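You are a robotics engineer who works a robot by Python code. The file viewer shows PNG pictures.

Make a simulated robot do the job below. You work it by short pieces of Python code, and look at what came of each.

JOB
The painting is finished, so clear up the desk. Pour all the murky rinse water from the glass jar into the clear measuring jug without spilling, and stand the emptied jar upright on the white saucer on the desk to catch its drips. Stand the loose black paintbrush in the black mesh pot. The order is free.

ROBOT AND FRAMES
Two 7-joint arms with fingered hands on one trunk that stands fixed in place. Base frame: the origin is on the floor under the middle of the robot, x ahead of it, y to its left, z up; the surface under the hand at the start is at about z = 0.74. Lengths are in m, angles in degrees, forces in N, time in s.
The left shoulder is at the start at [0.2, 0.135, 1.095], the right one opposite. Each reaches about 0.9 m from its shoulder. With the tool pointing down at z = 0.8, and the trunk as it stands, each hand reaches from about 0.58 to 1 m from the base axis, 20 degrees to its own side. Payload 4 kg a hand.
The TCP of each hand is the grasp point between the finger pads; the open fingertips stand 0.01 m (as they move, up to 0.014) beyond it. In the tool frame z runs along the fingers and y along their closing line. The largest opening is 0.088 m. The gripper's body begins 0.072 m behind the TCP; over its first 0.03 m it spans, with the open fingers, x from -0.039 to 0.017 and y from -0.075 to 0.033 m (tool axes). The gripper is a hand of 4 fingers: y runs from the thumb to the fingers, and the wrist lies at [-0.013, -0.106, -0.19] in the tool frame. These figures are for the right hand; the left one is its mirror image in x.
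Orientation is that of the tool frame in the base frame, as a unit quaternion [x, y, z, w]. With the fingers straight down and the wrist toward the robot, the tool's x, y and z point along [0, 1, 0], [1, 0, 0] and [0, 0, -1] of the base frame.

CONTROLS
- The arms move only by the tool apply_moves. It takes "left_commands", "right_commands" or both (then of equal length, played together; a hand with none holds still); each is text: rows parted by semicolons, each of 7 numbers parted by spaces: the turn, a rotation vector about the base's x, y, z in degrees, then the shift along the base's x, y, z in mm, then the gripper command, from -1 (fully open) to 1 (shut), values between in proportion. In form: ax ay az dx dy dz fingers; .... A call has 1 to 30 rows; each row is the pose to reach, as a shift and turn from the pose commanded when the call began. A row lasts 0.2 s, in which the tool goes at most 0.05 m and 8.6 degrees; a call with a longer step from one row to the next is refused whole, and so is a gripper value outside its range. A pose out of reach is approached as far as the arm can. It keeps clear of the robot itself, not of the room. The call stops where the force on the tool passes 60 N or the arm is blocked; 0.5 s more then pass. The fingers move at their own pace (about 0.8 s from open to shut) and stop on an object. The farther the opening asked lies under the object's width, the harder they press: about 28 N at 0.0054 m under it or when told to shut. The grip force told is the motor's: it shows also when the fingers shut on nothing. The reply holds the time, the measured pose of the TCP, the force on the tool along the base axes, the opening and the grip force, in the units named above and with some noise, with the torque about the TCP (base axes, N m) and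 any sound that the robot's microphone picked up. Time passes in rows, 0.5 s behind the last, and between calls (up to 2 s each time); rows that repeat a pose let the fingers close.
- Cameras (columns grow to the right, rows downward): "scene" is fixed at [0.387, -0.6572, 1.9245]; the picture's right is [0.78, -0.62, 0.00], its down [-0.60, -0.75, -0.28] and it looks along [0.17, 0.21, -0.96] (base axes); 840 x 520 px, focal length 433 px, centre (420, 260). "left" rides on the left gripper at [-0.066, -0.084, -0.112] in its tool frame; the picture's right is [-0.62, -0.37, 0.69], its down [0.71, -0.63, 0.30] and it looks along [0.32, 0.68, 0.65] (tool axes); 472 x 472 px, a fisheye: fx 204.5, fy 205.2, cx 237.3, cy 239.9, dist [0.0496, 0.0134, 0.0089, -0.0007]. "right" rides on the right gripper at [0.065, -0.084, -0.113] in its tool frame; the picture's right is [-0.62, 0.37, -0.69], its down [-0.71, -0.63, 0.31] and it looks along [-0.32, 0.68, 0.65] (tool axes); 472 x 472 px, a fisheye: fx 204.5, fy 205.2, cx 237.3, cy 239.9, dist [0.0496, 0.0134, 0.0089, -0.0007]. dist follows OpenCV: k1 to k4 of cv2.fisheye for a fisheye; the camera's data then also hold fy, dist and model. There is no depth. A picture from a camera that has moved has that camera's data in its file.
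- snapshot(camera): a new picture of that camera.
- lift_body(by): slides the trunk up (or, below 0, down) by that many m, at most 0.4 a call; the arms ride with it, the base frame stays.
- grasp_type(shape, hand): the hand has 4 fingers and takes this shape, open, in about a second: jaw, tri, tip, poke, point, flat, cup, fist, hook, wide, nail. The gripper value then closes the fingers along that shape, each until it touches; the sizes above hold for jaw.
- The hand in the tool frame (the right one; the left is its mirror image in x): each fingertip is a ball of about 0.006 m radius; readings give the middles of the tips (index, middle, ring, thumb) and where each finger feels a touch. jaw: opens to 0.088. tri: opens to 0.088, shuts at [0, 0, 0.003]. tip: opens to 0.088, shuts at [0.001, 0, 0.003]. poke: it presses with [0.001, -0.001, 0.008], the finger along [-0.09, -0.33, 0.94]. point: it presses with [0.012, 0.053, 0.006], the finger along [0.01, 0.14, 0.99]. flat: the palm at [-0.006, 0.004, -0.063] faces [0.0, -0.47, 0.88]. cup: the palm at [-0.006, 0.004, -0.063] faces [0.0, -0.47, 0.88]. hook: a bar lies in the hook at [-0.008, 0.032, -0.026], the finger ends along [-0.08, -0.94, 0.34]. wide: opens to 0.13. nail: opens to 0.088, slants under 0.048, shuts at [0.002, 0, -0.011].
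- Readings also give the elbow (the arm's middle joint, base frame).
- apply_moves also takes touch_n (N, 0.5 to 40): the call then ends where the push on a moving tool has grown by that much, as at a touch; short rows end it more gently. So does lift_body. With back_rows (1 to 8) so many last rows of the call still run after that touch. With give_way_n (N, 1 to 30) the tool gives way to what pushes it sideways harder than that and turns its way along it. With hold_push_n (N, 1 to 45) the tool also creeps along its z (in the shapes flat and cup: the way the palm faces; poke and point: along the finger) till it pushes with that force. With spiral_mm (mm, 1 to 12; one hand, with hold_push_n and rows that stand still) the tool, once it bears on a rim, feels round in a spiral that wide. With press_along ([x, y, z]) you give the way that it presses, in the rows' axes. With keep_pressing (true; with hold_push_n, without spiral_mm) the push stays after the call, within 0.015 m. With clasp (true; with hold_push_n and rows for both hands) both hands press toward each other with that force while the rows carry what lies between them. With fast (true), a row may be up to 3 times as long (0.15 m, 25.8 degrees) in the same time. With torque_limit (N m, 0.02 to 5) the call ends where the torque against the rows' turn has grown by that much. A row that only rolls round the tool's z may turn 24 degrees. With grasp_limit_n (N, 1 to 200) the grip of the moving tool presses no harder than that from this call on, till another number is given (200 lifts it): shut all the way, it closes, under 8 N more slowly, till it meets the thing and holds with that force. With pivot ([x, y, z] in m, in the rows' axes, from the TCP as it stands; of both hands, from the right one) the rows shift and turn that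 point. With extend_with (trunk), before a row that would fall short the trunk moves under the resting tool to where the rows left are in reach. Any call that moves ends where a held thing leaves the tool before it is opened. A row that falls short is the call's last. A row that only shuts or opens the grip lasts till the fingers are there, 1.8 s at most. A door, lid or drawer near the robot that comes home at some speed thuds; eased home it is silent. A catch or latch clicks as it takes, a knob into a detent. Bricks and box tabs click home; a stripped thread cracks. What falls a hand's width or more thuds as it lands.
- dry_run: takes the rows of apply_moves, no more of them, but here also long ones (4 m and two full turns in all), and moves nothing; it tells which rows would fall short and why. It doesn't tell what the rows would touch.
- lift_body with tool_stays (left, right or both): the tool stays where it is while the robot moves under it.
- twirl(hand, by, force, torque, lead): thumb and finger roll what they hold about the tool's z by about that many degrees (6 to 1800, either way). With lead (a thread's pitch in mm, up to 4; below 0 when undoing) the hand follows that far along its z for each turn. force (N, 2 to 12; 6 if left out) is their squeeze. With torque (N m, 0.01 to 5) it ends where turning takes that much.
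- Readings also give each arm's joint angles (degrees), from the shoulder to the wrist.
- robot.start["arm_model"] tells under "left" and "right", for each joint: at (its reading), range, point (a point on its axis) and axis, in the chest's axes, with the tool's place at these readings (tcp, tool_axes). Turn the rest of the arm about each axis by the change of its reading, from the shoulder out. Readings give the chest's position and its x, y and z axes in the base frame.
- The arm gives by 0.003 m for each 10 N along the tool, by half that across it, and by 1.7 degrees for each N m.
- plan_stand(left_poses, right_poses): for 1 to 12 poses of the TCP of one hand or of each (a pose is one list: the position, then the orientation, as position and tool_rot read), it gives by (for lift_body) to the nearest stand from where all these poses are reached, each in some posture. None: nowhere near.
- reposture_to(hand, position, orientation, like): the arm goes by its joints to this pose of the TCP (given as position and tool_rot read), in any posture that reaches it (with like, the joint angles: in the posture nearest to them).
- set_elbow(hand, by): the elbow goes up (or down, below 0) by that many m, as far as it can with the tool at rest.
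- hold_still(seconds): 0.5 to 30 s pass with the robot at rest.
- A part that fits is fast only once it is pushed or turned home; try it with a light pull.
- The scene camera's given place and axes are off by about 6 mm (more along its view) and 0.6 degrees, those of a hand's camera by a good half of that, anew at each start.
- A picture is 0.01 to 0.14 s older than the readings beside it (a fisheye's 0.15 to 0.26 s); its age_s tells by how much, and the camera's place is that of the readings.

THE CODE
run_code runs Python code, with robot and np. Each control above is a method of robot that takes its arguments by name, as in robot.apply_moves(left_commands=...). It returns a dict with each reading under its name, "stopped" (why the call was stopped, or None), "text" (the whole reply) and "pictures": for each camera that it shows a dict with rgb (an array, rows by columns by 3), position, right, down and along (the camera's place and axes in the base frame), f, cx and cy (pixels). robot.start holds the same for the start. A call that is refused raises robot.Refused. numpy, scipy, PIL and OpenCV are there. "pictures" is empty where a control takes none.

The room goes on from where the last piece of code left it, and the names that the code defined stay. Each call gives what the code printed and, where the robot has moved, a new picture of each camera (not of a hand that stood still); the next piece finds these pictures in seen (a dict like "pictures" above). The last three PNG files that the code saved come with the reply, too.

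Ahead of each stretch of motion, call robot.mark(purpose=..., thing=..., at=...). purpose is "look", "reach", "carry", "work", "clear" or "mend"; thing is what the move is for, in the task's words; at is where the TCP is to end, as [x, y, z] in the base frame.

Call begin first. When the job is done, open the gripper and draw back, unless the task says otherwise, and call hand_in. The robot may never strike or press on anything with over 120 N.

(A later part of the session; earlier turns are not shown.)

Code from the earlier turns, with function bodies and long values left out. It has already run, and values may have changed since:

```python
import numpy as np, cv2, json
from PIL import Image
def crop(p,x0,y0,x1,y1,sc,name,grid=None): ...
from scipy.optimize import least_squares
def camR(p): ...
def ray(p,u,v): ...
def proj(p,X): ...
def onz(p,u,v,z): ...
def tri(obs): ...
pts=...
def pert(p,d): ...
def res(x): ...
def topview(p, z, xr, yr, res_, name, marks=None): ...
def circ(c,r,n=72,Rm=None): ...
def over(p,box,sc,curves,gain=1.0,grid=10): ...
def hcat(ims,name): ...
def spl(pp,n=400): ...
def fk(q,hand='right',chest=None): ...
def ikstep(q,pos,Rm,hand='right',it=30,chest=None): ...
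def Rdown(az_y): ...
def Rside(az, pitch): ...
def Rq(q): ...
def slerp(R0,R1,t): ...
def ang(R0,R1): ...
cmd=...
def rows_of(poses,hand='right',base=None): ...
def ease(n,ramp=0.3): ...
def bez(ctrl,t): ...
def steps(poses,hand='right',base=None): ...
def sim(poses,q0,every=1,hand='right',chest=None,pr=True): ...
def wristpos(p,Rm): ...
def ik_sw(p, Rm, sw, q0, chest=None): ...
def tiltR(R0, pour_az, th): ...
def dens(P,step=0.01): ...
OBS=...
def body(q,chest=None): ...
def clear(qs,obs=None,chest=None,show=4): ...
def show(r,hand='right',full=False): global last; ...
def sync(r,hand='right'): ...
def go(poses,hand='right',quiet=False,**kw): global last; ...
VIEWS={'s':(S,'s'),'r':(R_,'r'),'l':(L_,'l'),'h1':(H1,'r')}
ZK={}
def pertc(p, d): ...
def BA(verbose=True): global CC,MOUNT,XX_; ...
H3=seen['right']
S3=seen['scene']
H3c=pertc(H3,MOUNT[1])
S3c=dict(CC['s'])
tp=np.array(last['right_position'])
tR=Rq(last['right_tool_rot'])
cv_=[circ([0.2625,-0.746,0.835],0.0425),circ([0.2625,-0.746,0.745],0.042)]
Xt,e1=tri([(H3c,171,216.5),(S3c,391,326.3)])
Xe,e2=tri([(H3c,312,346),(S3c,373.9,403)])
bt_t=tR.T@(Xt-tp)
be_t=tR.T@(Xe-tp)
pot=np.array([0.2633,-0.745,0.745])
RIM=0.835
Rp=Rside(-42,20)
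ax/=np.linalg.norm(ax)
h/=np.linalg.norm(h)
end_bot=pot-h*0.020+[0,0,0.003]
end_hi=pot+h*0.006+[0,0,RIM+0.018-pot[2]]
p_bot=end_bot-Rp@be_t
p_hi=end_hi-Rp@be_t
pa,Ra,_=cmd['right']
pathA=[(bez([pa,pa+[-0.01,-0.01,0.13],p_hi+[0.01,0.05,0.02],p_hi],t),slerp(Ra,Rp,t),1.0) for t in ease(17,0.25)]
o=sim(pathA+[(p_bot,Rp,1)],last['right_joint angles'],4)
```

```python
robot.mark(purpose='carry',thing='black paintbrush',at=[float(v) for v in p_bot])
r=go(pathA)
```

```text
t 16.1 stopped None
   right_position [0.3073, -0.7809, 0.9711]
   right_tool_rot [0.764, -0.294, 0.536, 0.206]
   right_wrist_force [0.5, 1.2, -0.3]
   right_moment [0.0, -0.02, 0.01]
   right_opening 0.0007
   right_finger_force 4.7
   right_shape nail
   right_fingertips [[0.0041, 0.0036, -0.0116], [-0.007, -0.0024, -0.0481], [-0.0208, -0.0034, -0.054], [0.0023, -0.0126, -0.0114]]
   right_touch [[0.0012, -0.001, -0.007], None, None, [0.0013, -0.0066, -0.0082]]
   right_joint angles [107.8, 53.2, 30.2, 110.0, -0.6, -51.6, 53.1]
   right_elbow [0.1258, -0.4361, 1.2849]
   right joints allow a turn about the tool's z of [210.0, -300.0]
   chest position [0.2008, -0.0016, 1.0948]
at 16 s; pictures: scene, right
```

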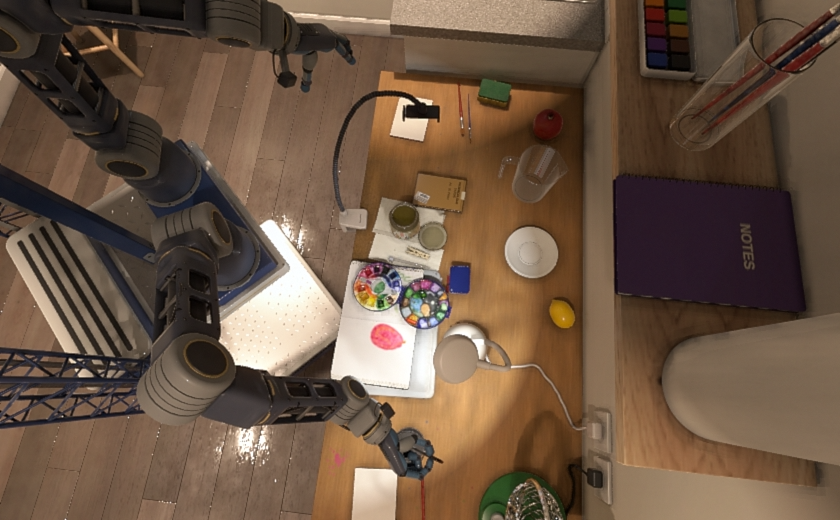

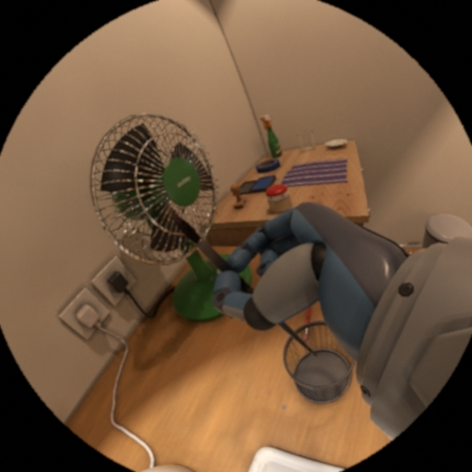

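```python
H4=seen['right']; H4c=pertc(H4,MOUNT[1]); S4c=dict(CC['s']); S4c['rgb']=seen['scene']['rgb']
tp=np.array(last['right_position']); tR=Rq(last['right_tool_rot'])
cv_=[circ([pot[0],pot[1],RIM],0.039),circ(pot,0.038),dens([tp+tR@be_t,tp+tR@bt_t],0.005)]
hcat([over(H4c,(260,300,370,415),7,cv_),over(S4c,(380,420,450,490),9,cv_)],'a.png')
```

```text
at 16 s; pictures: a.png
```

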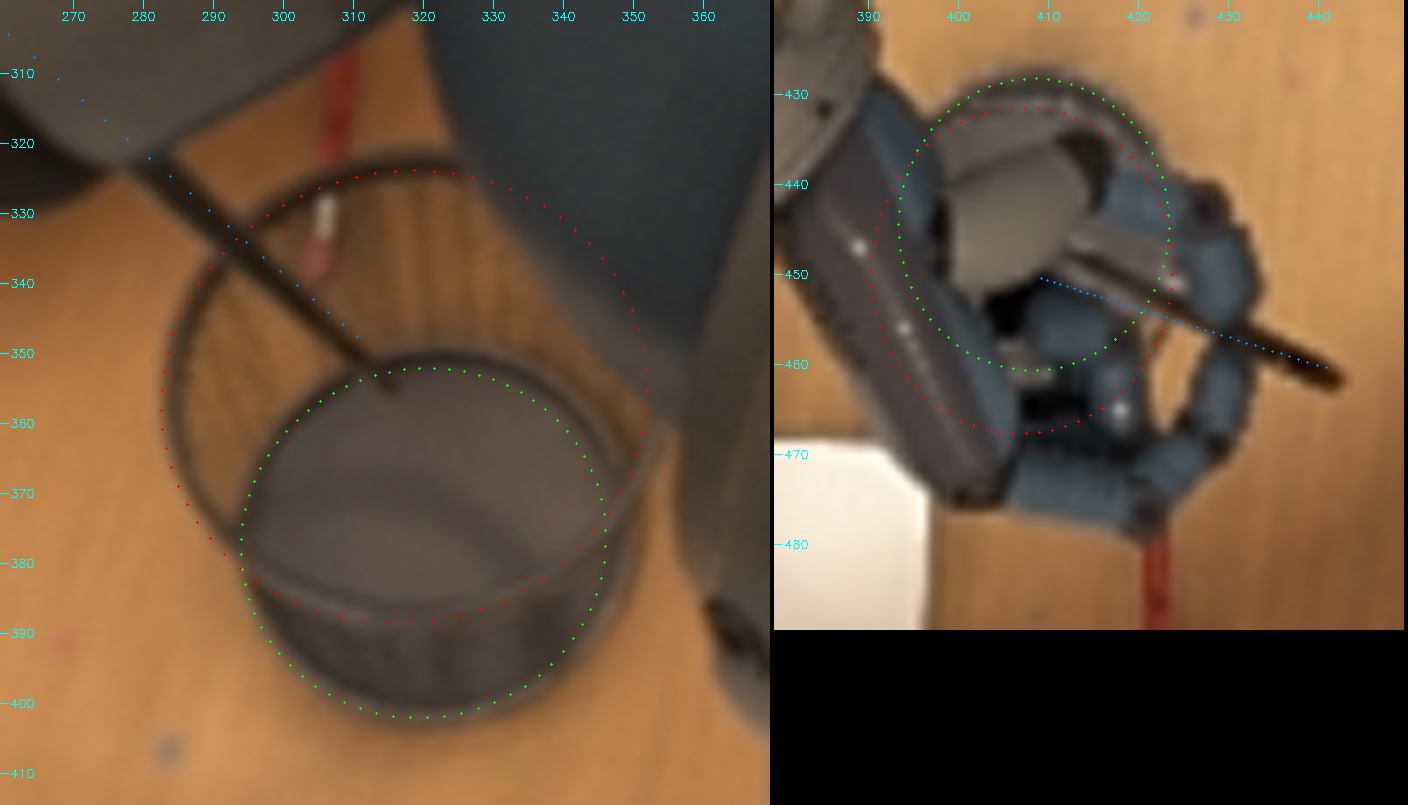

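```python
d=ray(H4c,317,355.5); pinch=tp+tR@np.array([0.002,-0.004,-0.007])
ts=np.arange(0.17,0.32,0.0005); Xs=H4c['position']+ts[:,None]*d; i=np.argmin(np.abs(np.linalg.norm(Xs-pinch,axis=1)-0.131))
be_t=tR.T@(Xs[i]-tp); print(Xs[i],be_t)
end_bot=pot-h*0.018+[0,0,0.002]; p_bot=end_bot-Rp@be_t; print(p_bot)
pa=cmd['right'][0].copy(); p1=p_bot+[0,0,0.008]
r=go([(pa+(p1-pa)*t,Rp,1.0) for t in ease(7)],quiet=True)
print(r['stopped'],r['right_wrist_force'])
r=go([(p1-[0,0,0.004*i],Rp,1.0) for i in (1,2)],touch_n=1.5)
```

```text
[ 0.2674 -0.7357  0.8563] [-0.1284 -0.0068 -0.0173]
[ 0.2884 -0.7805  0.8617]
None [0.4, 0.5, 0.6]
t 19.1 stopped stopped in row 2 (right hand): the force on the tool changed by as much as was asked; the commanded pose now lies on the row's line, as far along as the tool got
   right_position [0.2884, -0.7808, 0.8597]
   right_tool_rot [0.765, -0.294, 0.535, 0.206]
   right_wrist_force [0.2, -0.2, 0.7]
   right_moment [-0.02, -0.02, 0.03]
   right_opening 0.0005
   right_finger_force 5.5
   right_shape nail
   right_fingertips [[0.0048, 0.0037, -0.0103], [-0.007, -0.0024, -0.0481], [-0.0208, -0.0034, -0.054], [0.0021, -0.0103, -0.0111]]
   right_touch [[0.0019, 0.0001, -0.0073], None, None, [0.0024, -0.007, -0.0081]]
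   right_joint angles [107.3, 68.5, 25.8, 103.5, -9.3, -58.9, 54.8]
   right_elbow [0.1128, -0.4715, 1.1968]
   right joints allow a turn about the tool's z of [220.0, -350.0]
   chest position [0.2008, -0.0016, 1.0948]
   stopped in row 2 (right hand) the force on the tool changed by as much as was asked; the commanded pose now lies on the row's line, as far along as the tool got
at 19 s; pictures: scene, right
```

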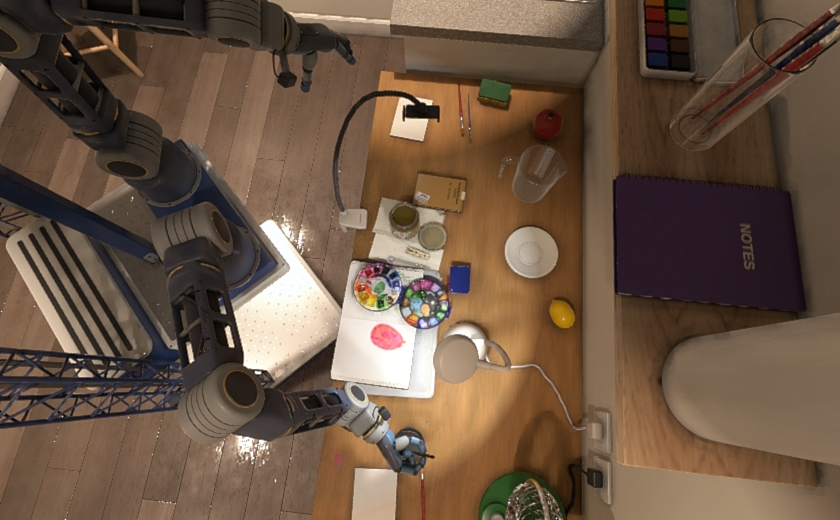

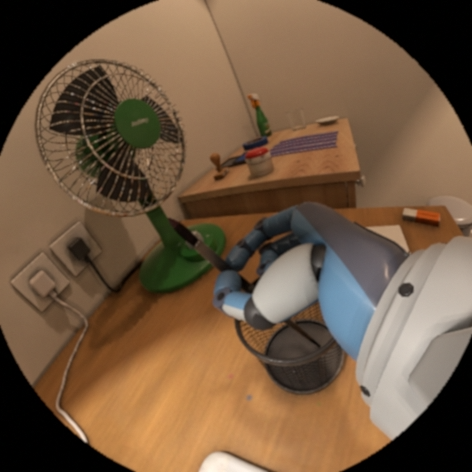

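```python
pa,Ra,_=cmd['right']; pa=pa.copy()
back=-np.array([Rp[0,2],Rp[1,2],0]); back/=np.linalg.norm(back)
pb=pa+back*0.06+[0.0,0.02,0.055]
robot.mark(purpose='clear',thing='black paintbrush',at=[float(v) for v in pb])
pth=[(pa,Ra,0.5),(pa,Ra,0.1)]+[(bez([pa,pa+back*0.025+[0,0,0.02],pb],t),Ra,0.1-0.4*t) for t in ease(5)]
r=go(pth)
```

```text
t 21.9 stopped None
   right_position [0.2445, -0.7197, 0.9167]
   right_tool_rot [0.764, -0.294, 0.535, 0.207]
   right_wrist_force [0.4, 0.2, -0.1]
   right_moment [-0.02, 0.03, -0.01]
   right_opening 0.0571
   right_finger_force 0.1
   right_shape nail
   right_fingertips [[-0.0004, 0.0355, -0.0052], [-0.0074, -0.0029, -0.0393], [-0.0209, -0.0058, -0.0475], [-0.0008, -0.0343, -0.0059]]
   right_joint angles [108.0, 54.7, 17.3, 120.3, -13.2, -64.6, 64.9]
   right_elbow [0.1133, -0.4407, 1.2747]
   right joints allow a turn about the tool's z of [230.0, -350.0]
   chest position [0.2011, 0.0004, 1.0959]
at 22 s; pictures: scene, right
```

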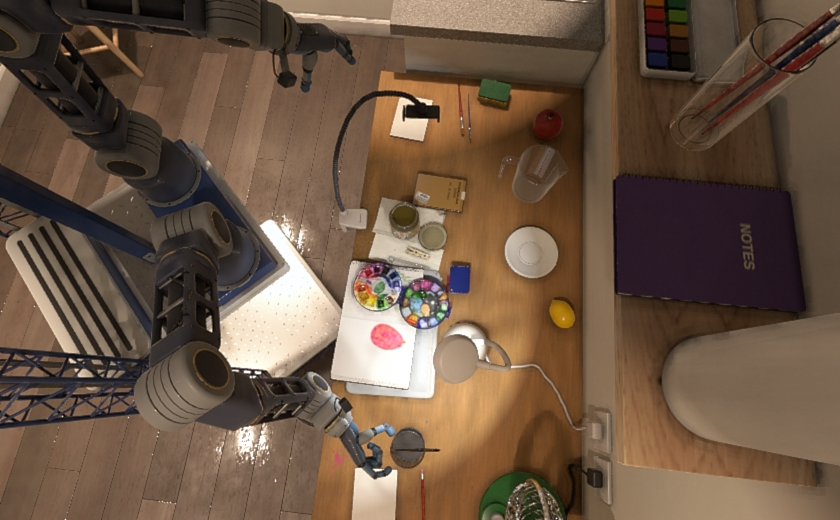

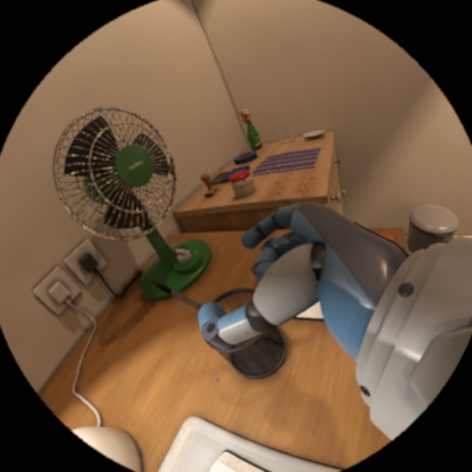

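```python
# average a few scene pictures for less grain
sc_=[robot.snapshot(camera='scene')['pictures']['scene']['rgb'].astype(float) for _ in range(4)]
Sm=dict(CC['s']); Sm['rgb']=np.mean(sc_,0)
jug=np.array([0.980,-0.409,0.743])
print(tri([(CC['s'],540,163),(CC['r'],210,166),(CC['l'],335.5,137)]),onz(CC['s'],528,188,0.748),onz(CC['l'],349.5,162,0.748))
print('handle top',tri([(CC['s'],506,158.5),(CC['r'],186.5,157.5),(CC['l'],332,155)]),'handle end',tri([(CC['s'],499,177),(CC['r'],174,173.5),(CC['l'],345,181)]))
print('spout',tri([(CC['s'],568,170),(CC['l'],339,122.5),(CC['r'],224,173)]))
cv_=[circ(jug+[0,0,0.143],0.054),circ(jug+[0,0,0.002],0.044)]
hcat([over(Sm,(490,135,575,210),7,cv_,gain=1.8),over(CC['l'],(310,115,372,190),7,cv_,gain=1.8),over(CC['r'],(168,140,232,205),7,cv_,gain=1.8)],'a.png')
```

```text
(array([ 0.9808, -0.408 ,  0.885 ]), [[-0.3, 0.5], [0.6, -0.2], [-0.2, 0.5]]) [ 0.9772 -0.4126  0.748 ] [ 0.9818 -0.4107  0.748 ]
handle top (array([ 0.9193, -0.34  ,  0.8909]), [[-0.2, -0.9], [4.1, -1.1], [2.7, 4.4]]) handle end (array([ 0.9267, -0.3369,  0.7684]), [[0.4, -0.5], [-0.3, -0.1], [0.5, -0.1]])
spout (array([ 1.0254, -0.4664,  0.879 ]), [[-1.5, 0.5], [-1.6, -0.2], [0.6, 1.1]])
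at 22 s; pictures: a.png
```

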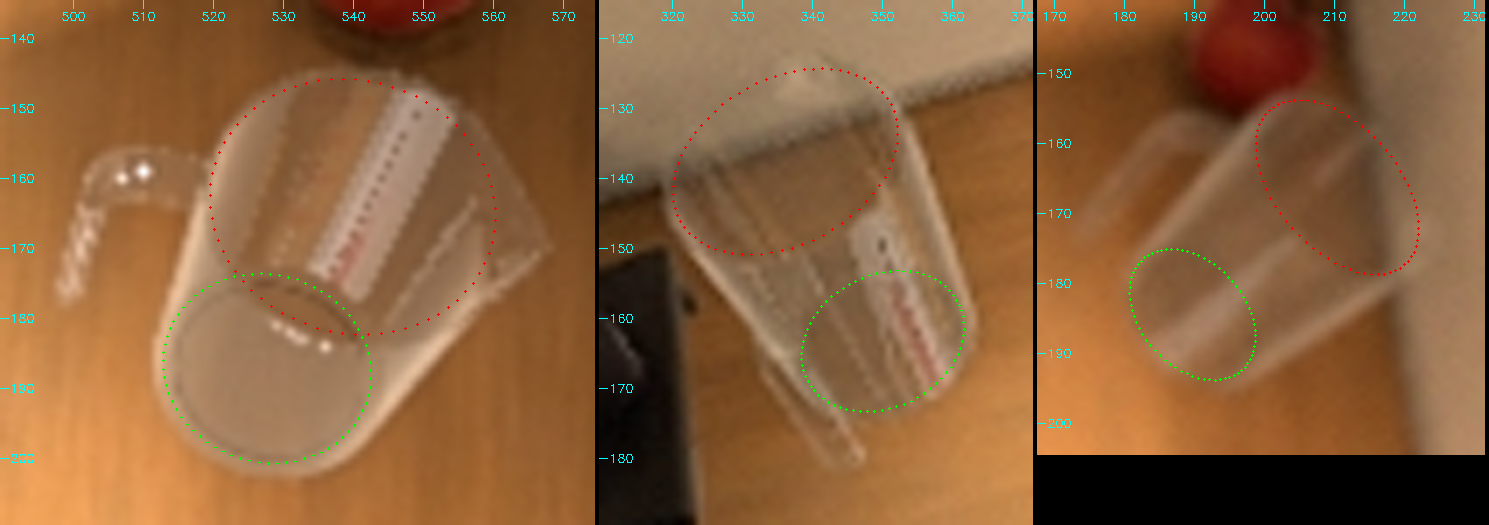

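```python
JR=0.888; JRAD=0.056
def jugcloud():
    P=[circ([jug[0],jug[1],z],0.046+(JRAD-0.046)*(z-0.743)/(JR-0.743),60) for z in np.arange(JR,0.76,-0.01)]
    u=np.array([np.cos(np.radians(126)),np.sin(np.radians(126)),0]); c=np.array([jug[0],jug[1],0])
    Hd=dens([c+u*0.055+[0,0,JR-0.008],c+u*0.085+[0,0,JR-0.008],c+u*0.098+[0,0,JR-0.03],c+u*0.093+[0,0,0.765]],0.005)
    v=np.array([-u[1],u[0],0])
    sp=dens([c-u*0.045+v*0.033+[0,0,JR],c-u*0.076+[0,0,JR],c-u*0.045-v*0.033+[0,0,JR]],0.005)
    return np.vstack(P+[Hd+v*0.008,Hd-v*0.008,sp])
JC=jugcloud()
from scipy.spatial import cKDTree
def handcloud():
    o=[]
    def add(P,r,n): o.extend([(p,r,n) for p in dens(P,0.006)])
    add([[0,-0.048,0.002],[0,-0.051,-0.025],[0,-0.043,-0.05],[-0.005,-0.025,-0.078]],0.011,'thumb')
    for x in (0.005,-0.009,-0.023,-0.031): add([[x,0.048,0.002],[x,0.053,-0.025],[x,0.03,-0.058]],0.009,'fing')
    for x in (0.003,-0.024): add([[x,0.02,-0.065],[x,-0.04,-0.105]],0.018,'palm')
    add([[-0.0126,-0.058,-0.126],[-0.0126,-0.1061,-0.1897]],0.043,'flange'); add([[-0.0126,-0.1061,-0.1897]]*2,0.07,'wrist')
    add([[0.065,-0.084,-0.113],[0.07,-0.092,-0.122]],0.02,'cam'); add([[0.065,-0.088,-0.12],[0.02,-0.075,-0.14]],0.012,'cam')
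    return np.array([a[0] for a in o]),np.array([a[1] for a in o]),[a[2] for a in o]
HP,HR,HN=handcloud()
JAR=dict(H=0.083,R=0.0425,Rm=0.035,hg=0.049,dep=0.005)   # hg: TCP above the jar's foot; dep: jar axis behind the TCP
def jarcloud():
    return np.vstack([circ([0,0,z],JAR['R'],36) for z in np.arange(0,0.066,0.008)]+[circ([0,0,z],JAR['Rm'],36) for z in (JAR['H']-0.008,JAR['H'])])
def pourpose(psi,phi,alpha,th,lip):
    R0=Rside(psi,phi); f=np.array([np.cos(np.radians(psi)),np.sin(np.radians(psi)),0]); a=np.array([np.cos(np.radians(alpha)),np.sin(np.radians(alpha)),0])
    T=tiltR(np.eye(3),alpha,th); lip0=a*JAR['Rm']+[0,0,JAR['H']]; tcp0=f*JAR['dep']+[0,0,JAR['hg']]
    return lip+T@(tcp0-lip0),T@R0,lip+(jarcloud()-lip0)@T.T
KT=cKDTree(JC)
def pclear(psi,phi,alpha,th,lip):
    p,Rm,J=pourpose(psi,phi,alpha,th,lip); W=p+HP@Rm.T
    dh=KT.query(W)[0]-HR; dj=KT.query(J)[0].min(); i=dh.argmin()
    wall=min(np.min((np.array([1.28,-0.32,0])-W)@[0.695,-0.719,0]-HR),np.min((np.array([1.28,-0.32,0])-J)@[0.695,-0.719,0]))
    return (dh[i],HN[i],wall) if dh[i]<dj else (dj,'jar',wall)
for phi in (15,25):
  for psi,alpha in [(10,60),(10,75),(20,70),(20,85),(30,85),(30,100),(40,100)]:
    a=np.array([np.cos(np.radians(alpha)),np.sin(np.radians(alpha)),0]); line=''; q=np.array([40,75,20,60,10,-30,40.]); qs=[]; emax=0; wmin=1
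    for th in (0,30,45,60,75,90,110,125,140):
        for hh in np.arange(0.12,0,-0.003):
            lip=np.array([jug[0],jug[1],JR+hh-0.003])-a*0.018; c=pclear(psi,phi,alpha,th,lip)
            if c[0]<0.012: break
        line+=' %d:%d%s'%(th,hh*1000,c[1][:2]); wmin=min(wmin,c[2])
        p,Rm,_=pourpose(psi,phi,alpha,th,lip); q,e=ikstep(q,p,Rm,it=100); qs.append(q); emax=max(e,emax)
    qs=np.array(qs); print(phi,psi,alpha,line,'| err %.3f J4min %d wall %.3f'%(emax,qs[:,3].min(),wmin),np.round(qs[-1]))
```

```text
15 10 60  0:95ja 30:89ja 45:65ja 60:47th 75:38th 90:29th 110:17th 125:8th 140:11ca | err 0.000 J4min 47 wall 0.074 [  2.  84. -28.  47.  53. -45. -73.]
15 10 75  0:95ja 30:89ja 45:65ja 60:47th 75:44th 90:35th 110:23th 125:14th 140:5th | err 0.000 J4min 49 wall 0.051 [ 12.  86. -23.  49.   7. -62. -39.]
15 20 70  0:95ja 30:89ja 45:65ja 60:47th 75:38th 90:29th 110:17th 125:8th 140:2th | err 0.000 J4min 52 wall 0.058 [  1.  85. -35.  53.  36. -45. -52.]
15 20 85  0:95ja 30:89ja 45:65ja 60:47th 75:44th 90:35th 110:23th 125:14th 140:5th | err 0.000 J4min 44 wall 0.039 [ 19.  87. -13.  45. -13. -64. -34.]
15 30 85  0:95ja 30:89ja 45:65ja 60:47th 75:41th 90:32th 110:20th 125:11th 140:2th | err 0.000 J4min 42 wall 0.039 [ 19.  81.  -6.  53. -10. -56. -45.]
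15 30 100  0:95ja 30:89ja 45:68ja 60:47th 75:44th 90:35th 110:23th 125:14th 140:5th | err 0.014 J4min 12 wall 0.026 [  38.  104.   67.   19. -115.  -53.  -16.]
15 40 100  0:95ja 30:89ja 45:68ja 60:47th 75:41th 90:32th 110:20th 125:11th 140:2th | err 0.064 J4min 7 wall 0.025 [  37.  116.  145.   36.  -33.   30. -170.]
25 10 60  0:95ja 30:89ja 45:65ja 60:47th 75:38th 90:29th 110:17th 125:26ca 140:50ca | err 0.000 J4min 41 wall 0.074 [ -0.  87. -36.  42.  65. -47. -84.]
25 10 75  0:95ja 30:89ja 45:65ja 60:47th 75:44th 90:35th 110:44ca 125:53ca 140:8th | err 0.000 J4min 41 wall 0.051 [  8.  94. -36.  41.  27. -63. -46.]
25 20 70  0:95ja 30:89ja 45:65ja 60:47th 75:38th 90:29th 110:17th 125:26ca 140:44ca | err 0.000 J4min 50 wall 0.058 [ -6.  91. -56.  50.  58. -41. -56.]
25 20 85  0:95ja 30:89ja 45:65ja 60:47th 75:44th 90:35th 110:23th 125:14th 140:8th | err 0.000 J4min 38 wall 0.039 [ 13.  94. -31.  38.  11. -66. -37.]
25 30 85  0:95ja 30:89ja 45:65ja 60:47th 75:41th 90:32th 110:20th 125:11th 140:2th | err 0.000 J4min 42 wall 0.039 [  7.  90. -35.  47.  19. -60. -41.]
25 30 100  0:95ja 30:89ja 45:68ja 60:47th 75:44th 90:35th 110:23th 125:14th 140:8th | err 0.016 J4min 14 wall 0.026 [ 29. 103.  14.  14. -51. -64. -26.]
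25 40 100  0:95ja 30:89ja 45:68ja 60:47th 75:41th 90:32th 110:20th 125:11th 140:5th | err 1.598 J4min 4 wall 0.026 [-122.  115.   93.    4. -109. -113.  170.]
at 22 s; pictures: none, as the robot has not moved
```

```python
CH=np.array(last['chest position'])
jar=np.array([0.620,-0.274,0.744])
Rj=Rside(28,20); fj=np.array([np.cos(np.radians(28)),np.sin(np.radians(28)),0])
gj=jar+fj*0.005+[0,0,0.049]
prej=gj-fj*0.085+[0,0,0.03]
pa,Ra,_=cmd['right']; pa=pa.copy()
OBS['brush']=(dens([[0.245,-0.725,0.747],[0.32,-0.80,0.905]]),0.005); OBS['pot']=(circ([pot[0],pot[1],RIM],0.04,24),0.003)
OBS['pal']=(np.vstack([circ([0.465,-0.385,0.78],0.055,24),circ([0.52,-0.49,0.78],0.06,24)]),0.008)
pathB=[(bez([pa,[0.30,-0.60,0.935],[0.46,-0.42,0.90],prej],t),slerp(Ra,Rj,t),-1.0) for t in ease(17,0.25)]
print(steps(pathB))
o=sim(pathB+[(gj,Rj,-1)],last['right_joint angles'],2)
clear([a[0] for a in o],show=8)
print(robot.dry_run(right_commands=rows_of(pathB+[(gj,Rj,-1)]))['text'])
```

```text
(np.float64(0.04124712247250223), np.float64(5.0368232797397114))
1 [109.  54.  17. 123. -17. -66.  65.] err 0.0000 elbow [ 0.11 -0.43  1.28] wrist [ 0.18 -0.51  0.97]
3 [110.  53.  17. 130. -26. -69.  64.] err 0.0000 elbow [ 0.11 -0.43  1.29] wrist [ 0.18 -0.47  0.97]
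5 [108.  53.  17. 137. -34. -73.  61.] err 0.0000 elbow [ 0.11 -0.43  1.28] wrist [ 0.19 -0.43  0.97]
7 [105.  56.  17. 142. -39. -77.  55.] err 0.0000 elbow [ 0.13 -0.44  1.27] wrist [ 0.21 -0.39  0.96]
9 [100.  61.  18. 145. -42. -80.  48.] err 0.0066 elbow [ 0.16 -0.46  1.24] wrist [ 0.24 -0.36  0.95]
11 [ 92.  68.  19. 145. -43. -82.  41.] err 0.0089 elbow [ 0.2  -0.48  1.2 ] wrist [ 0.27 -0.34  0.92]
13 [ 84.  74.  21. 143. -44. -81.  37.] err 0.0000 elbow [ 0.25 -0.49  1.16] wrist [ 0.31 -0.31  0.9 ]
15 [ 79.  78.  22. 139. -45. -79.  35.] err 0.0000 elbow [ 0.28 -0.49  1.14] wrist [ 0.33 -0.3   0.88]
17 [ 68.  86.  30. 131. -34. -79.  31.] err 0.0000 elbow [ 0.35 -0.46  1.09] wrist [ 0.41 -0.26  0.85]
[('pal', (0.018, 'hand', 16)), ('desk', (0.022, 'wrist', 17)), ('clamp', (0.038, 'fing', 17)), ('pot', (0.049, 'fing', 0)), ('goose', (0.057, 'cam', 17)), ('brush', (0.076, 'fing', 2)), ('lamphead', (0.106, 'elbow', 17)), ('lampbase', (0.123, 'fing', 10))]
every row is in reach
right fingertips at the last pose, as now bent (base frame): [[0.637, -0.304, 0.796], [0.589, -0.287, 0.801], [0.576, -0.29, 0.791], [0.603, -0.243, 0.796]]
at 22 s; pictures: scene
```

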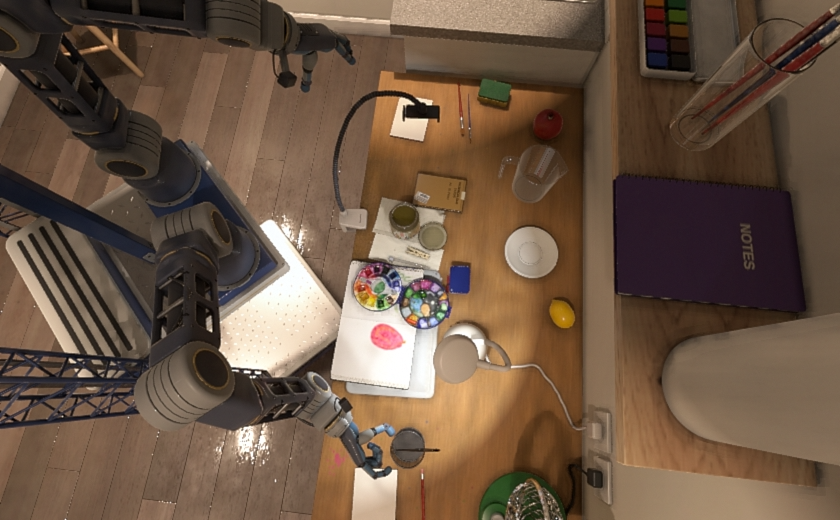

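```python
print('palette',tri([(CC['s'],378,286.5),(CC['r'],78.5,271)]),tri([(CC['s'],425,303),(CC['r'],129,282)]))
Rj=Rside(28,24); prej=gj-fj*0.085+[0,0,0.034]
pathB=[(bez([pa,[0.34,-0.64,0.935],[0.50,-0.45,0.90],prej],t),slerp(Ra,Rj,t),-1.0) for t in ease(17,0.25)]
print(steps(pathB))
o=sim(pathB+[(gj,Rj,-1)],last['right_joint angles'],3)
clear([a[0] for a in o],show=8)
dr=robot.dry_run(right_commands=rows_of(pathB+[(gj,Rj,-1)]))['text']; print(dr)
if dr.startswith('every row'):
    robot.mark(purpose='reach',thing='glass jar',at=[float(v) for v in gj])
    r=robot.grasp_type(shape='wide',hand='right')
    r=go(pathB,grasp_limit_n=18)
```

```text
palette (array([ 0.4493, -0.3734,  0.7537]), [[-0.0, -0.0], [0.0, 0.0]]) (array([ 0.5206, -0.4926,  0.7663]), [[0.0, -0.1], [-0.0, 0.1]])
(np.float64(0.04168361957695765), np.float64(5.043700398981448))
2 [108.  54.  18. 124. -20. -65.  64.] err 0.0000 elbow [ 0.12 -0.43  1.28] wrist [ 0.19 -0.5   0.97]
5 [105.  53.  19. 133. -29. -69.  61.] err 0.0000 elbow [ 0.13 -0.44  1.28] wrist [ 0.22 -0.45  0.97]
8 [ 98.  56.  20. 140. -34. -74.  53.] err 0.0000 elbow [ 0.17 -0.45  1.27] wrist [ 0.26 -0.4   0.96]
11 [ 88.  64.  21. 143. -37. -78.  43.] err 0.0000 elbow [ 0.22 -0.47  1.22] wrist [ 0.3  -0.35  0.94]
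14 [ 79.  73.  22. 142. -40. -78.  36.] err 0.0000 elbow [ 0.28 -0.48  1.17] wrist [ 0.33 -0.31  0.9 ]
17 [ 66.  83.  29. 132. -29. -79.  31.] err 0.0000 elbow [ 0.36 -0.46  1.11] wrist [ 0.42 -0.26  0.86]
[('pal', (0.026, 'flange', 17)), ('desk', (0.028, 'hand', 17)), ('clamp', (0.038, 'fing', 17)), ('pot', (0.049, 'fing', 0)), ('goose', (0.054, 'cam', 17)), ('brush', (0.063, 'fing', 2)), ('lampbase', (0.101, 'fing', 9)), ('lamphead', (0.106, 'elbow', 17))]
every row is in reach
right fingertips at the last pose, as now bent (base frame): [[0.637, -0.304, 0.796], [0.589, -0.287, 0.804], [0.576, -0.29, 0.794], [0.603, -0.243, 0.797]]
t 26.6 stopped None
   right_position [0.5482, -0.3112, 0.8285]
   right_tool_rot [0.812, 0.203, 0.531, -0.131]
   right_wrist_force [-0.2, 1.3, 0.4]
   right_moment [0.0, -0.01, 0.04]
   right_opening 0.1299
   right_finger_force 0.1
   right_shape wide
   right_fingertips [[0.0052, 0.0709, -0.0133], [-0.0089, 0.0705, -0.0111], [-0.0234, 0.0716, -0.0135], [-0.0004, -0.0717, -0.0131]]
   right_joint angles [75.9, 74.5, 21.2, 141.3, -41.2, -78.8, 34.7]
   right_elbow [0.2986, -0.4785, 1.1603]
   right joints allow a turn about the tool's z of [270.0, -260.0]
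   chest position [0.2014, 0.0005, 1.0958]
at 27 s; pictures: scene, right
```

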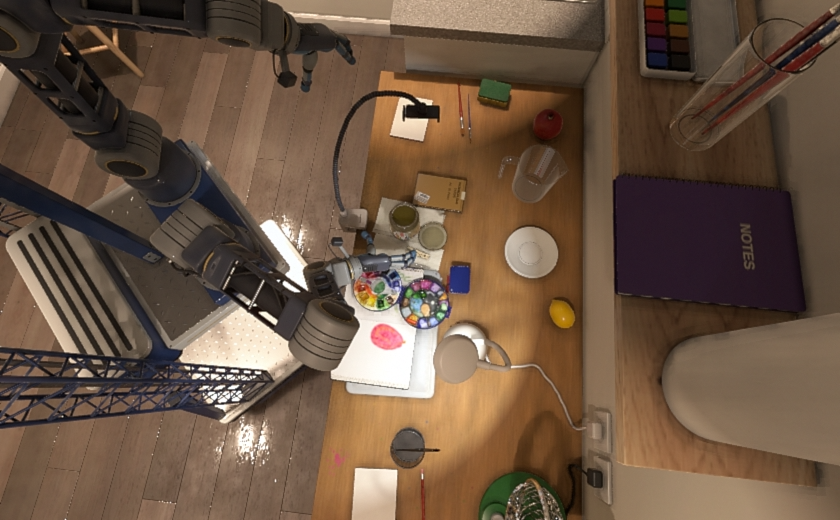

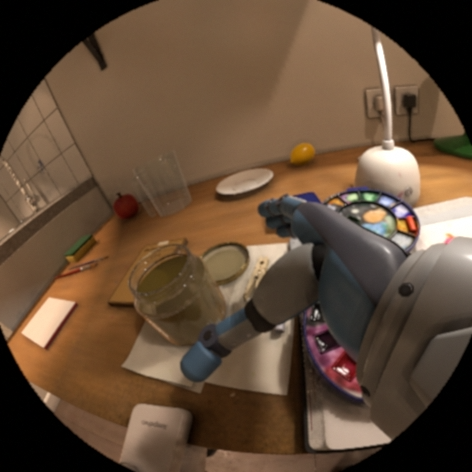

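```python
rH5=last
im=[robot.snapshot(camera='right')['pictures']['right'] for _ in range(4)]
H5=dict(im[0]); H5['rgb']=np.mean([p['rgb'].astype(float) for p in im],0)
for a in('position','right','down','along'): H5[a]=np.mean([p[a] for p in im],0)
H5c=pertc(H5,MOUNT[1])
cv_=[circ(jar+[0,0,0.083],0.035),circ(jar+[0,0,0.062],0.0425),circ(jar+[0,0,0.003],0.0415)]
hcat([over(H5c,(115,225,245,360),6,[],gain=1.3),over(H5c,(115,225,245,360),6,cv_,gain=1.3)],'a.png')
cv_=[circ([jug[0],jug[1],JR],JRAD),circ(jug+[0,0,0.002],0.046)]
hcat([over(H5c,(120,135,205,225),8,[],gain=1.6),over(H5c,(120,135,205,225),8,cv_,gain=1.6)],'b.png')
Image.fromarray(over(H5c,(90,155,310,410),4.5,[np.array(list(XX_.values()))],gain=1.2)).save('c.png')
```

```text
at 27 s; pictures: a.png, b.png, c.png
```

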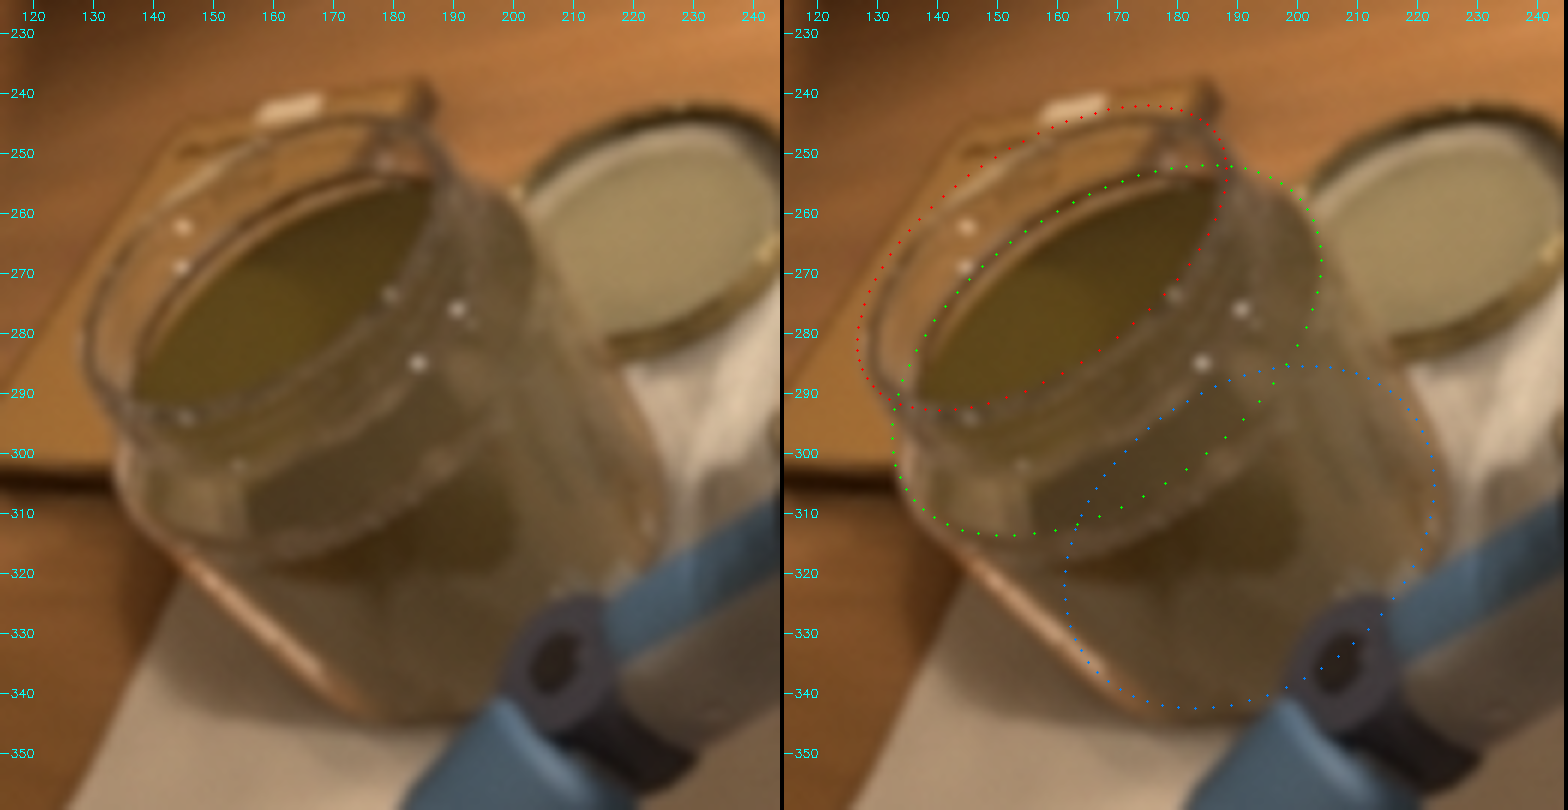

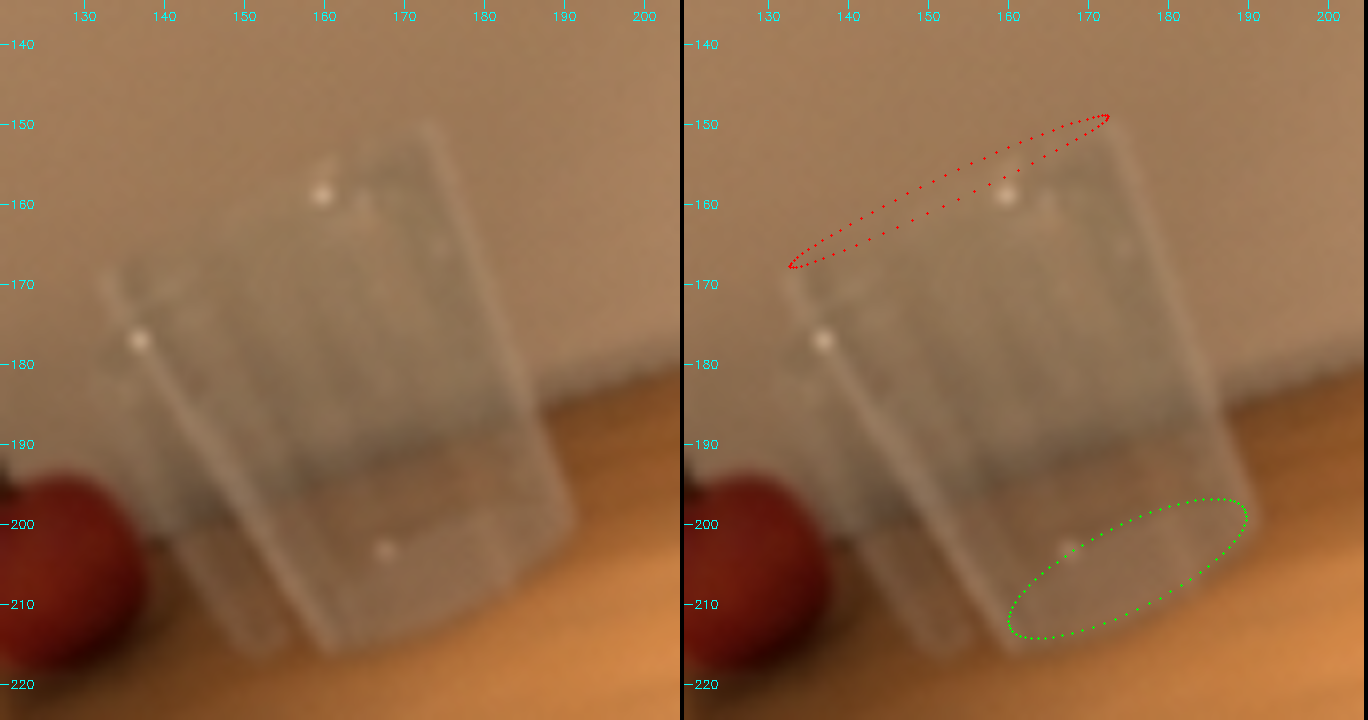

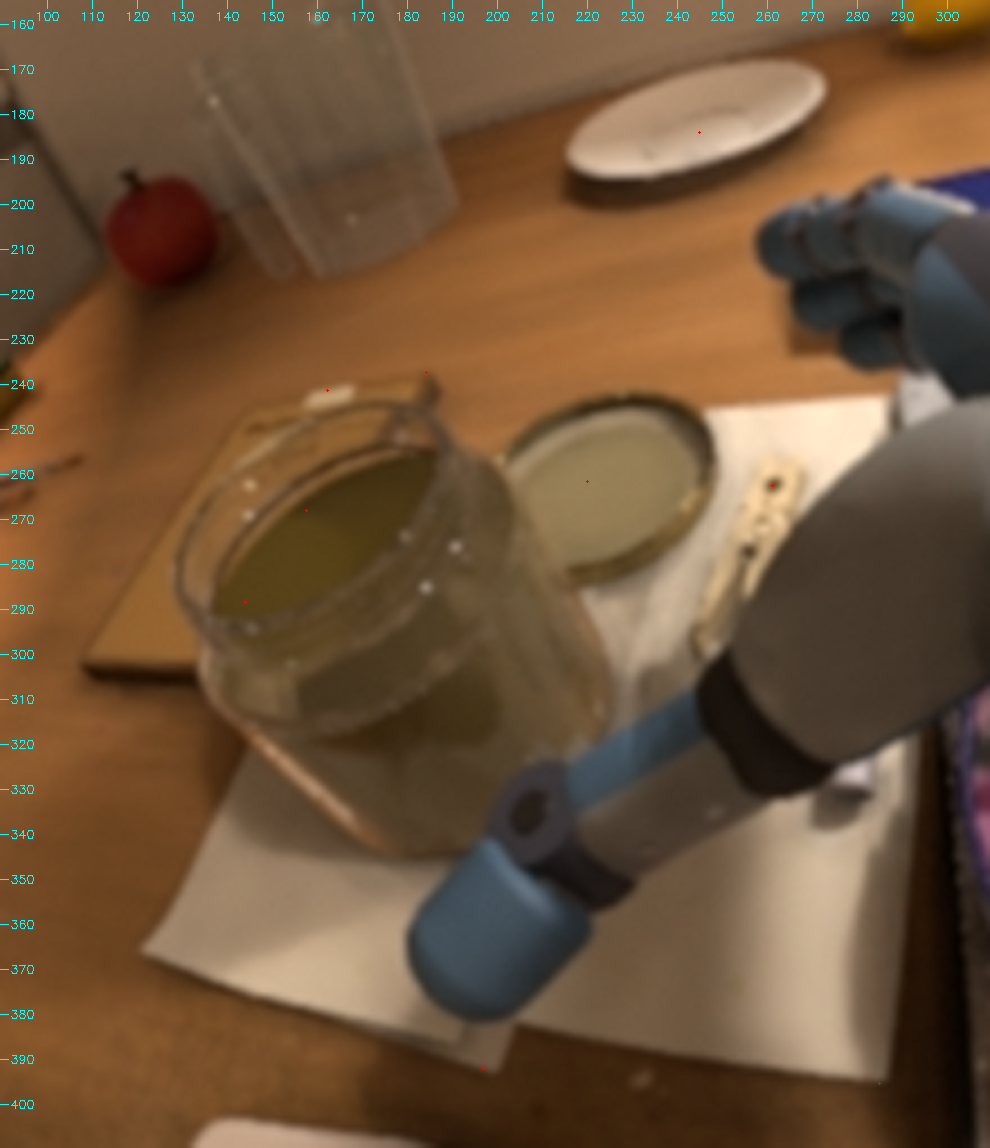

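```python
VIEWS['h5']=(H5,'r')
for k,uv in {'tab':(162.8,242.5),'pegdot':(261.2,262.3),'tissue1':(120.7,365.5),'tissue2':(200,393),'tissue3':(286.3,395),'boxc':(184.5,238.2)}.items(): pts[k]['h5']=uv
ZK['knot']=(0.7612,0.001)
BA(False)
for k in ['tab','pegdot','tissue1','tissue2','tissue3','boxc','saucer_c','bluedot']: print(k,XX_[k],{c:np.round(proj(CC[c],XX_[k])[0]-uv,1).tolist() for c,uv in pts[k].items()})
def fitcirc(obs,x0,fix=None):
    def f(x):
        r=[]
        for p,uvs in obs:
            for u,v in uvs:
                X=onz(p,u,v,x[2]); d=X[:2]-x[:2]; Y=np.r_[x[:2]+d/np.linalg.norm(d)*x[3],x[2]]
                cu=proj(p,circ(x[:3],x[3],721)); i=np.argmin(np.linalg.norm(cu-[u,v],axis=1)); t=cu[(i+1)%720]-cu[(i-1)%720]; t/=np.linalg.norm(t)
                r.append(t[0]*(v-cu[i,1])-t[1]*(u-cu[i,0]))
        if fix is not None: r+=list((x[:2]-fix)/0.0003)
        return np.array(r)
    so=least_squares(f,x0,diff_step=1e-4); return so.x,np.sqrt(np.mean(so.fun**2))
rim5=[(129.3,280),(131,272),(140,260.5),(155,250),(168,245),(176,244.3),(184,247),(187.5,254),(186,263),(180,273.5),(168,284.5),(156,291.5),(145,294),(136,292.5),(131,287)]
rimS=[(391.6,213),(395,206.5),(404,203.3),(413,207),(416,214.5),(413,222),(404,226.2),(395,222.5)]
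rimL=[(392,252),(395,243),(406.5,238.2),(418,243),(421,252),(417,261.5),(406,265.8),(396,262)]
xr,e=fitcirc([(CC['h5'],rim5),(CC['s'],rimS),(CC['l'],rimL)],np.r_[jar[:2],0.826,0.034]); print('jar rim',xr,e)
wat5=[(137,288),(143,277),(153,267),(165,259),(178,254.7),(200,258),(203.5,267),(202,280),(197,292),(185,305),(170,313.5),(157,316),(146,314),(139,308)]
xw,e=fitcirc([(CC['h5'],wat5)],np.r_[xr[:2],0.803,0.041],fix=xr[:2]); print('water',xw,e)
sau5=[(215.5,189),(222,180),(240,171),(258,167.7),(269,169.5),(273,174),(266,182),(250,189.7),(232,194.3),(220,193.5)]
sauS=[(504.2,250),(511,233.5),(530,226),(550,234.5),(557.6,253),(551,270),(532,277.7),(512,269.5)]
sau1=[(119.7,32),(123,26),(131,24.2),(150,30),(170,43),(182,57),(181.5,65.5),(173,68.6),(155,64.5),(135,52)]
sauL=[(384.2,146.5),(390,134),(409,126.7),(425,132),(430.7,143),(424,156.5),(406,163.2),(390,157.5)]
xs_,e=fitcirc([(CC['h5'],sau5),(CC['s'],sauS),(CC['h1'],sau1),(CC['l'],sauL)],np.array([0.845,-0.562,0.76,0.073])); print('saucer rim',xs_,e)
cv_=[circ(xr[:3],xr[3]),circ(xw[:3],xw[3]),circ([xr[0],xr[1],0.748],0.043)]
cv2_=[circ([0.979,-0.410,0.886],0.056),circ([0.979,-0.410,0.744],0.047)]
hcat([over(CC['h5'],(115,225,245,360),6,cv_,gain=1.3),over(CC['h5'],(120,135,205,225),8,cv2_,gain=1.6)],'a.png')
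Sm=dict(CC['s']); Sm['rgb']=np.mean(sc_,0)
hcat([over(Sm,(490,135,575,210),7,cv2_,gain=1.8),over(CC['l'],(310,115,372,190),7,cv2_,gain=1.8),over(CC['r'],(168,140,232,205),7,cv2_,gain=1.8)],'b.png')
```

```text
[[ 0.031  -0.3683  0.0708 -4.1196  0.1499 -2.2464]
 [-0.1932  0.1444 -0.1603  0.9118  2.0026 -0.027 ]
 [-0.1401 -0.1154 -0.2349 -0.4382 -0.5102  7.2631]] 33.42402295056286
tab [ 0.81   -0.3104  0.7514] {'s': [0.1, -0.1], 'r': [-0.0, 0.0], 'l': [-0.0, 0.3], 'h5': [0.1, -0.1]}
pegdot [ 0.6074 -0.3827  0.7484] {'s': [0.1, -0.2], 'l': [-0.0, -0.1], 'r': [-0.3, -0.2], 'h5': [0.2, 0.0]}
tissue1 [ 0.624  -0.1618  0.7425] {'s': [0.7, 0.2], 'r': [-0.1, 0.5], 'l': [-0.6, -0.2], 'h5': [-0.1, 0.3]}
tissue2 [ 0.534  -0.2297  0.742 ] {'s': [-0.0, 0.2], 'r': [-0.4, 0.6], 'l': [0.4, -0.0], 'h5': [-0.4, -0.2]}
tissue3 [ 0.4782 -0.2856  0.7425] {'s': [-0.1, 0.2], 'r': [0.1, -0.1], 'l': [0.0, -0.0], 'h5': [-0.0, 0.0]}
boxc [ 0.7741 -0.3457  0.7511] {'s': [0.0, -0.5], 'r': [0.0, 0.2], 'l': [-0.0, 0.3], 'h5': [0.2, -0.1]}
saucer_c [ 0.846  -0.5627  0.747 ] {'s': [-0.5, -0.3], 'r': [0.7, -0.4], 'l': [-0.0, -0.1], 'h1': [0.1, 0.5]}
bluedot [ 0.3331 -0.7322  0.7414] {'s': [0.1, 0.1], 'r': [-0.2, -0.1]}
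jar rim [ 0.6205 -0.2736  0.8246  0.0339] 0.5126962611333933
water [ 0.6205 -0.2736  0.8026  0.0422] 0.8334391622318493
saucer rim [ 0.8461 -0.5651  0.759   0.0757] 0.5750665858754873
at 27 s; pictures: a.png, b.png
```

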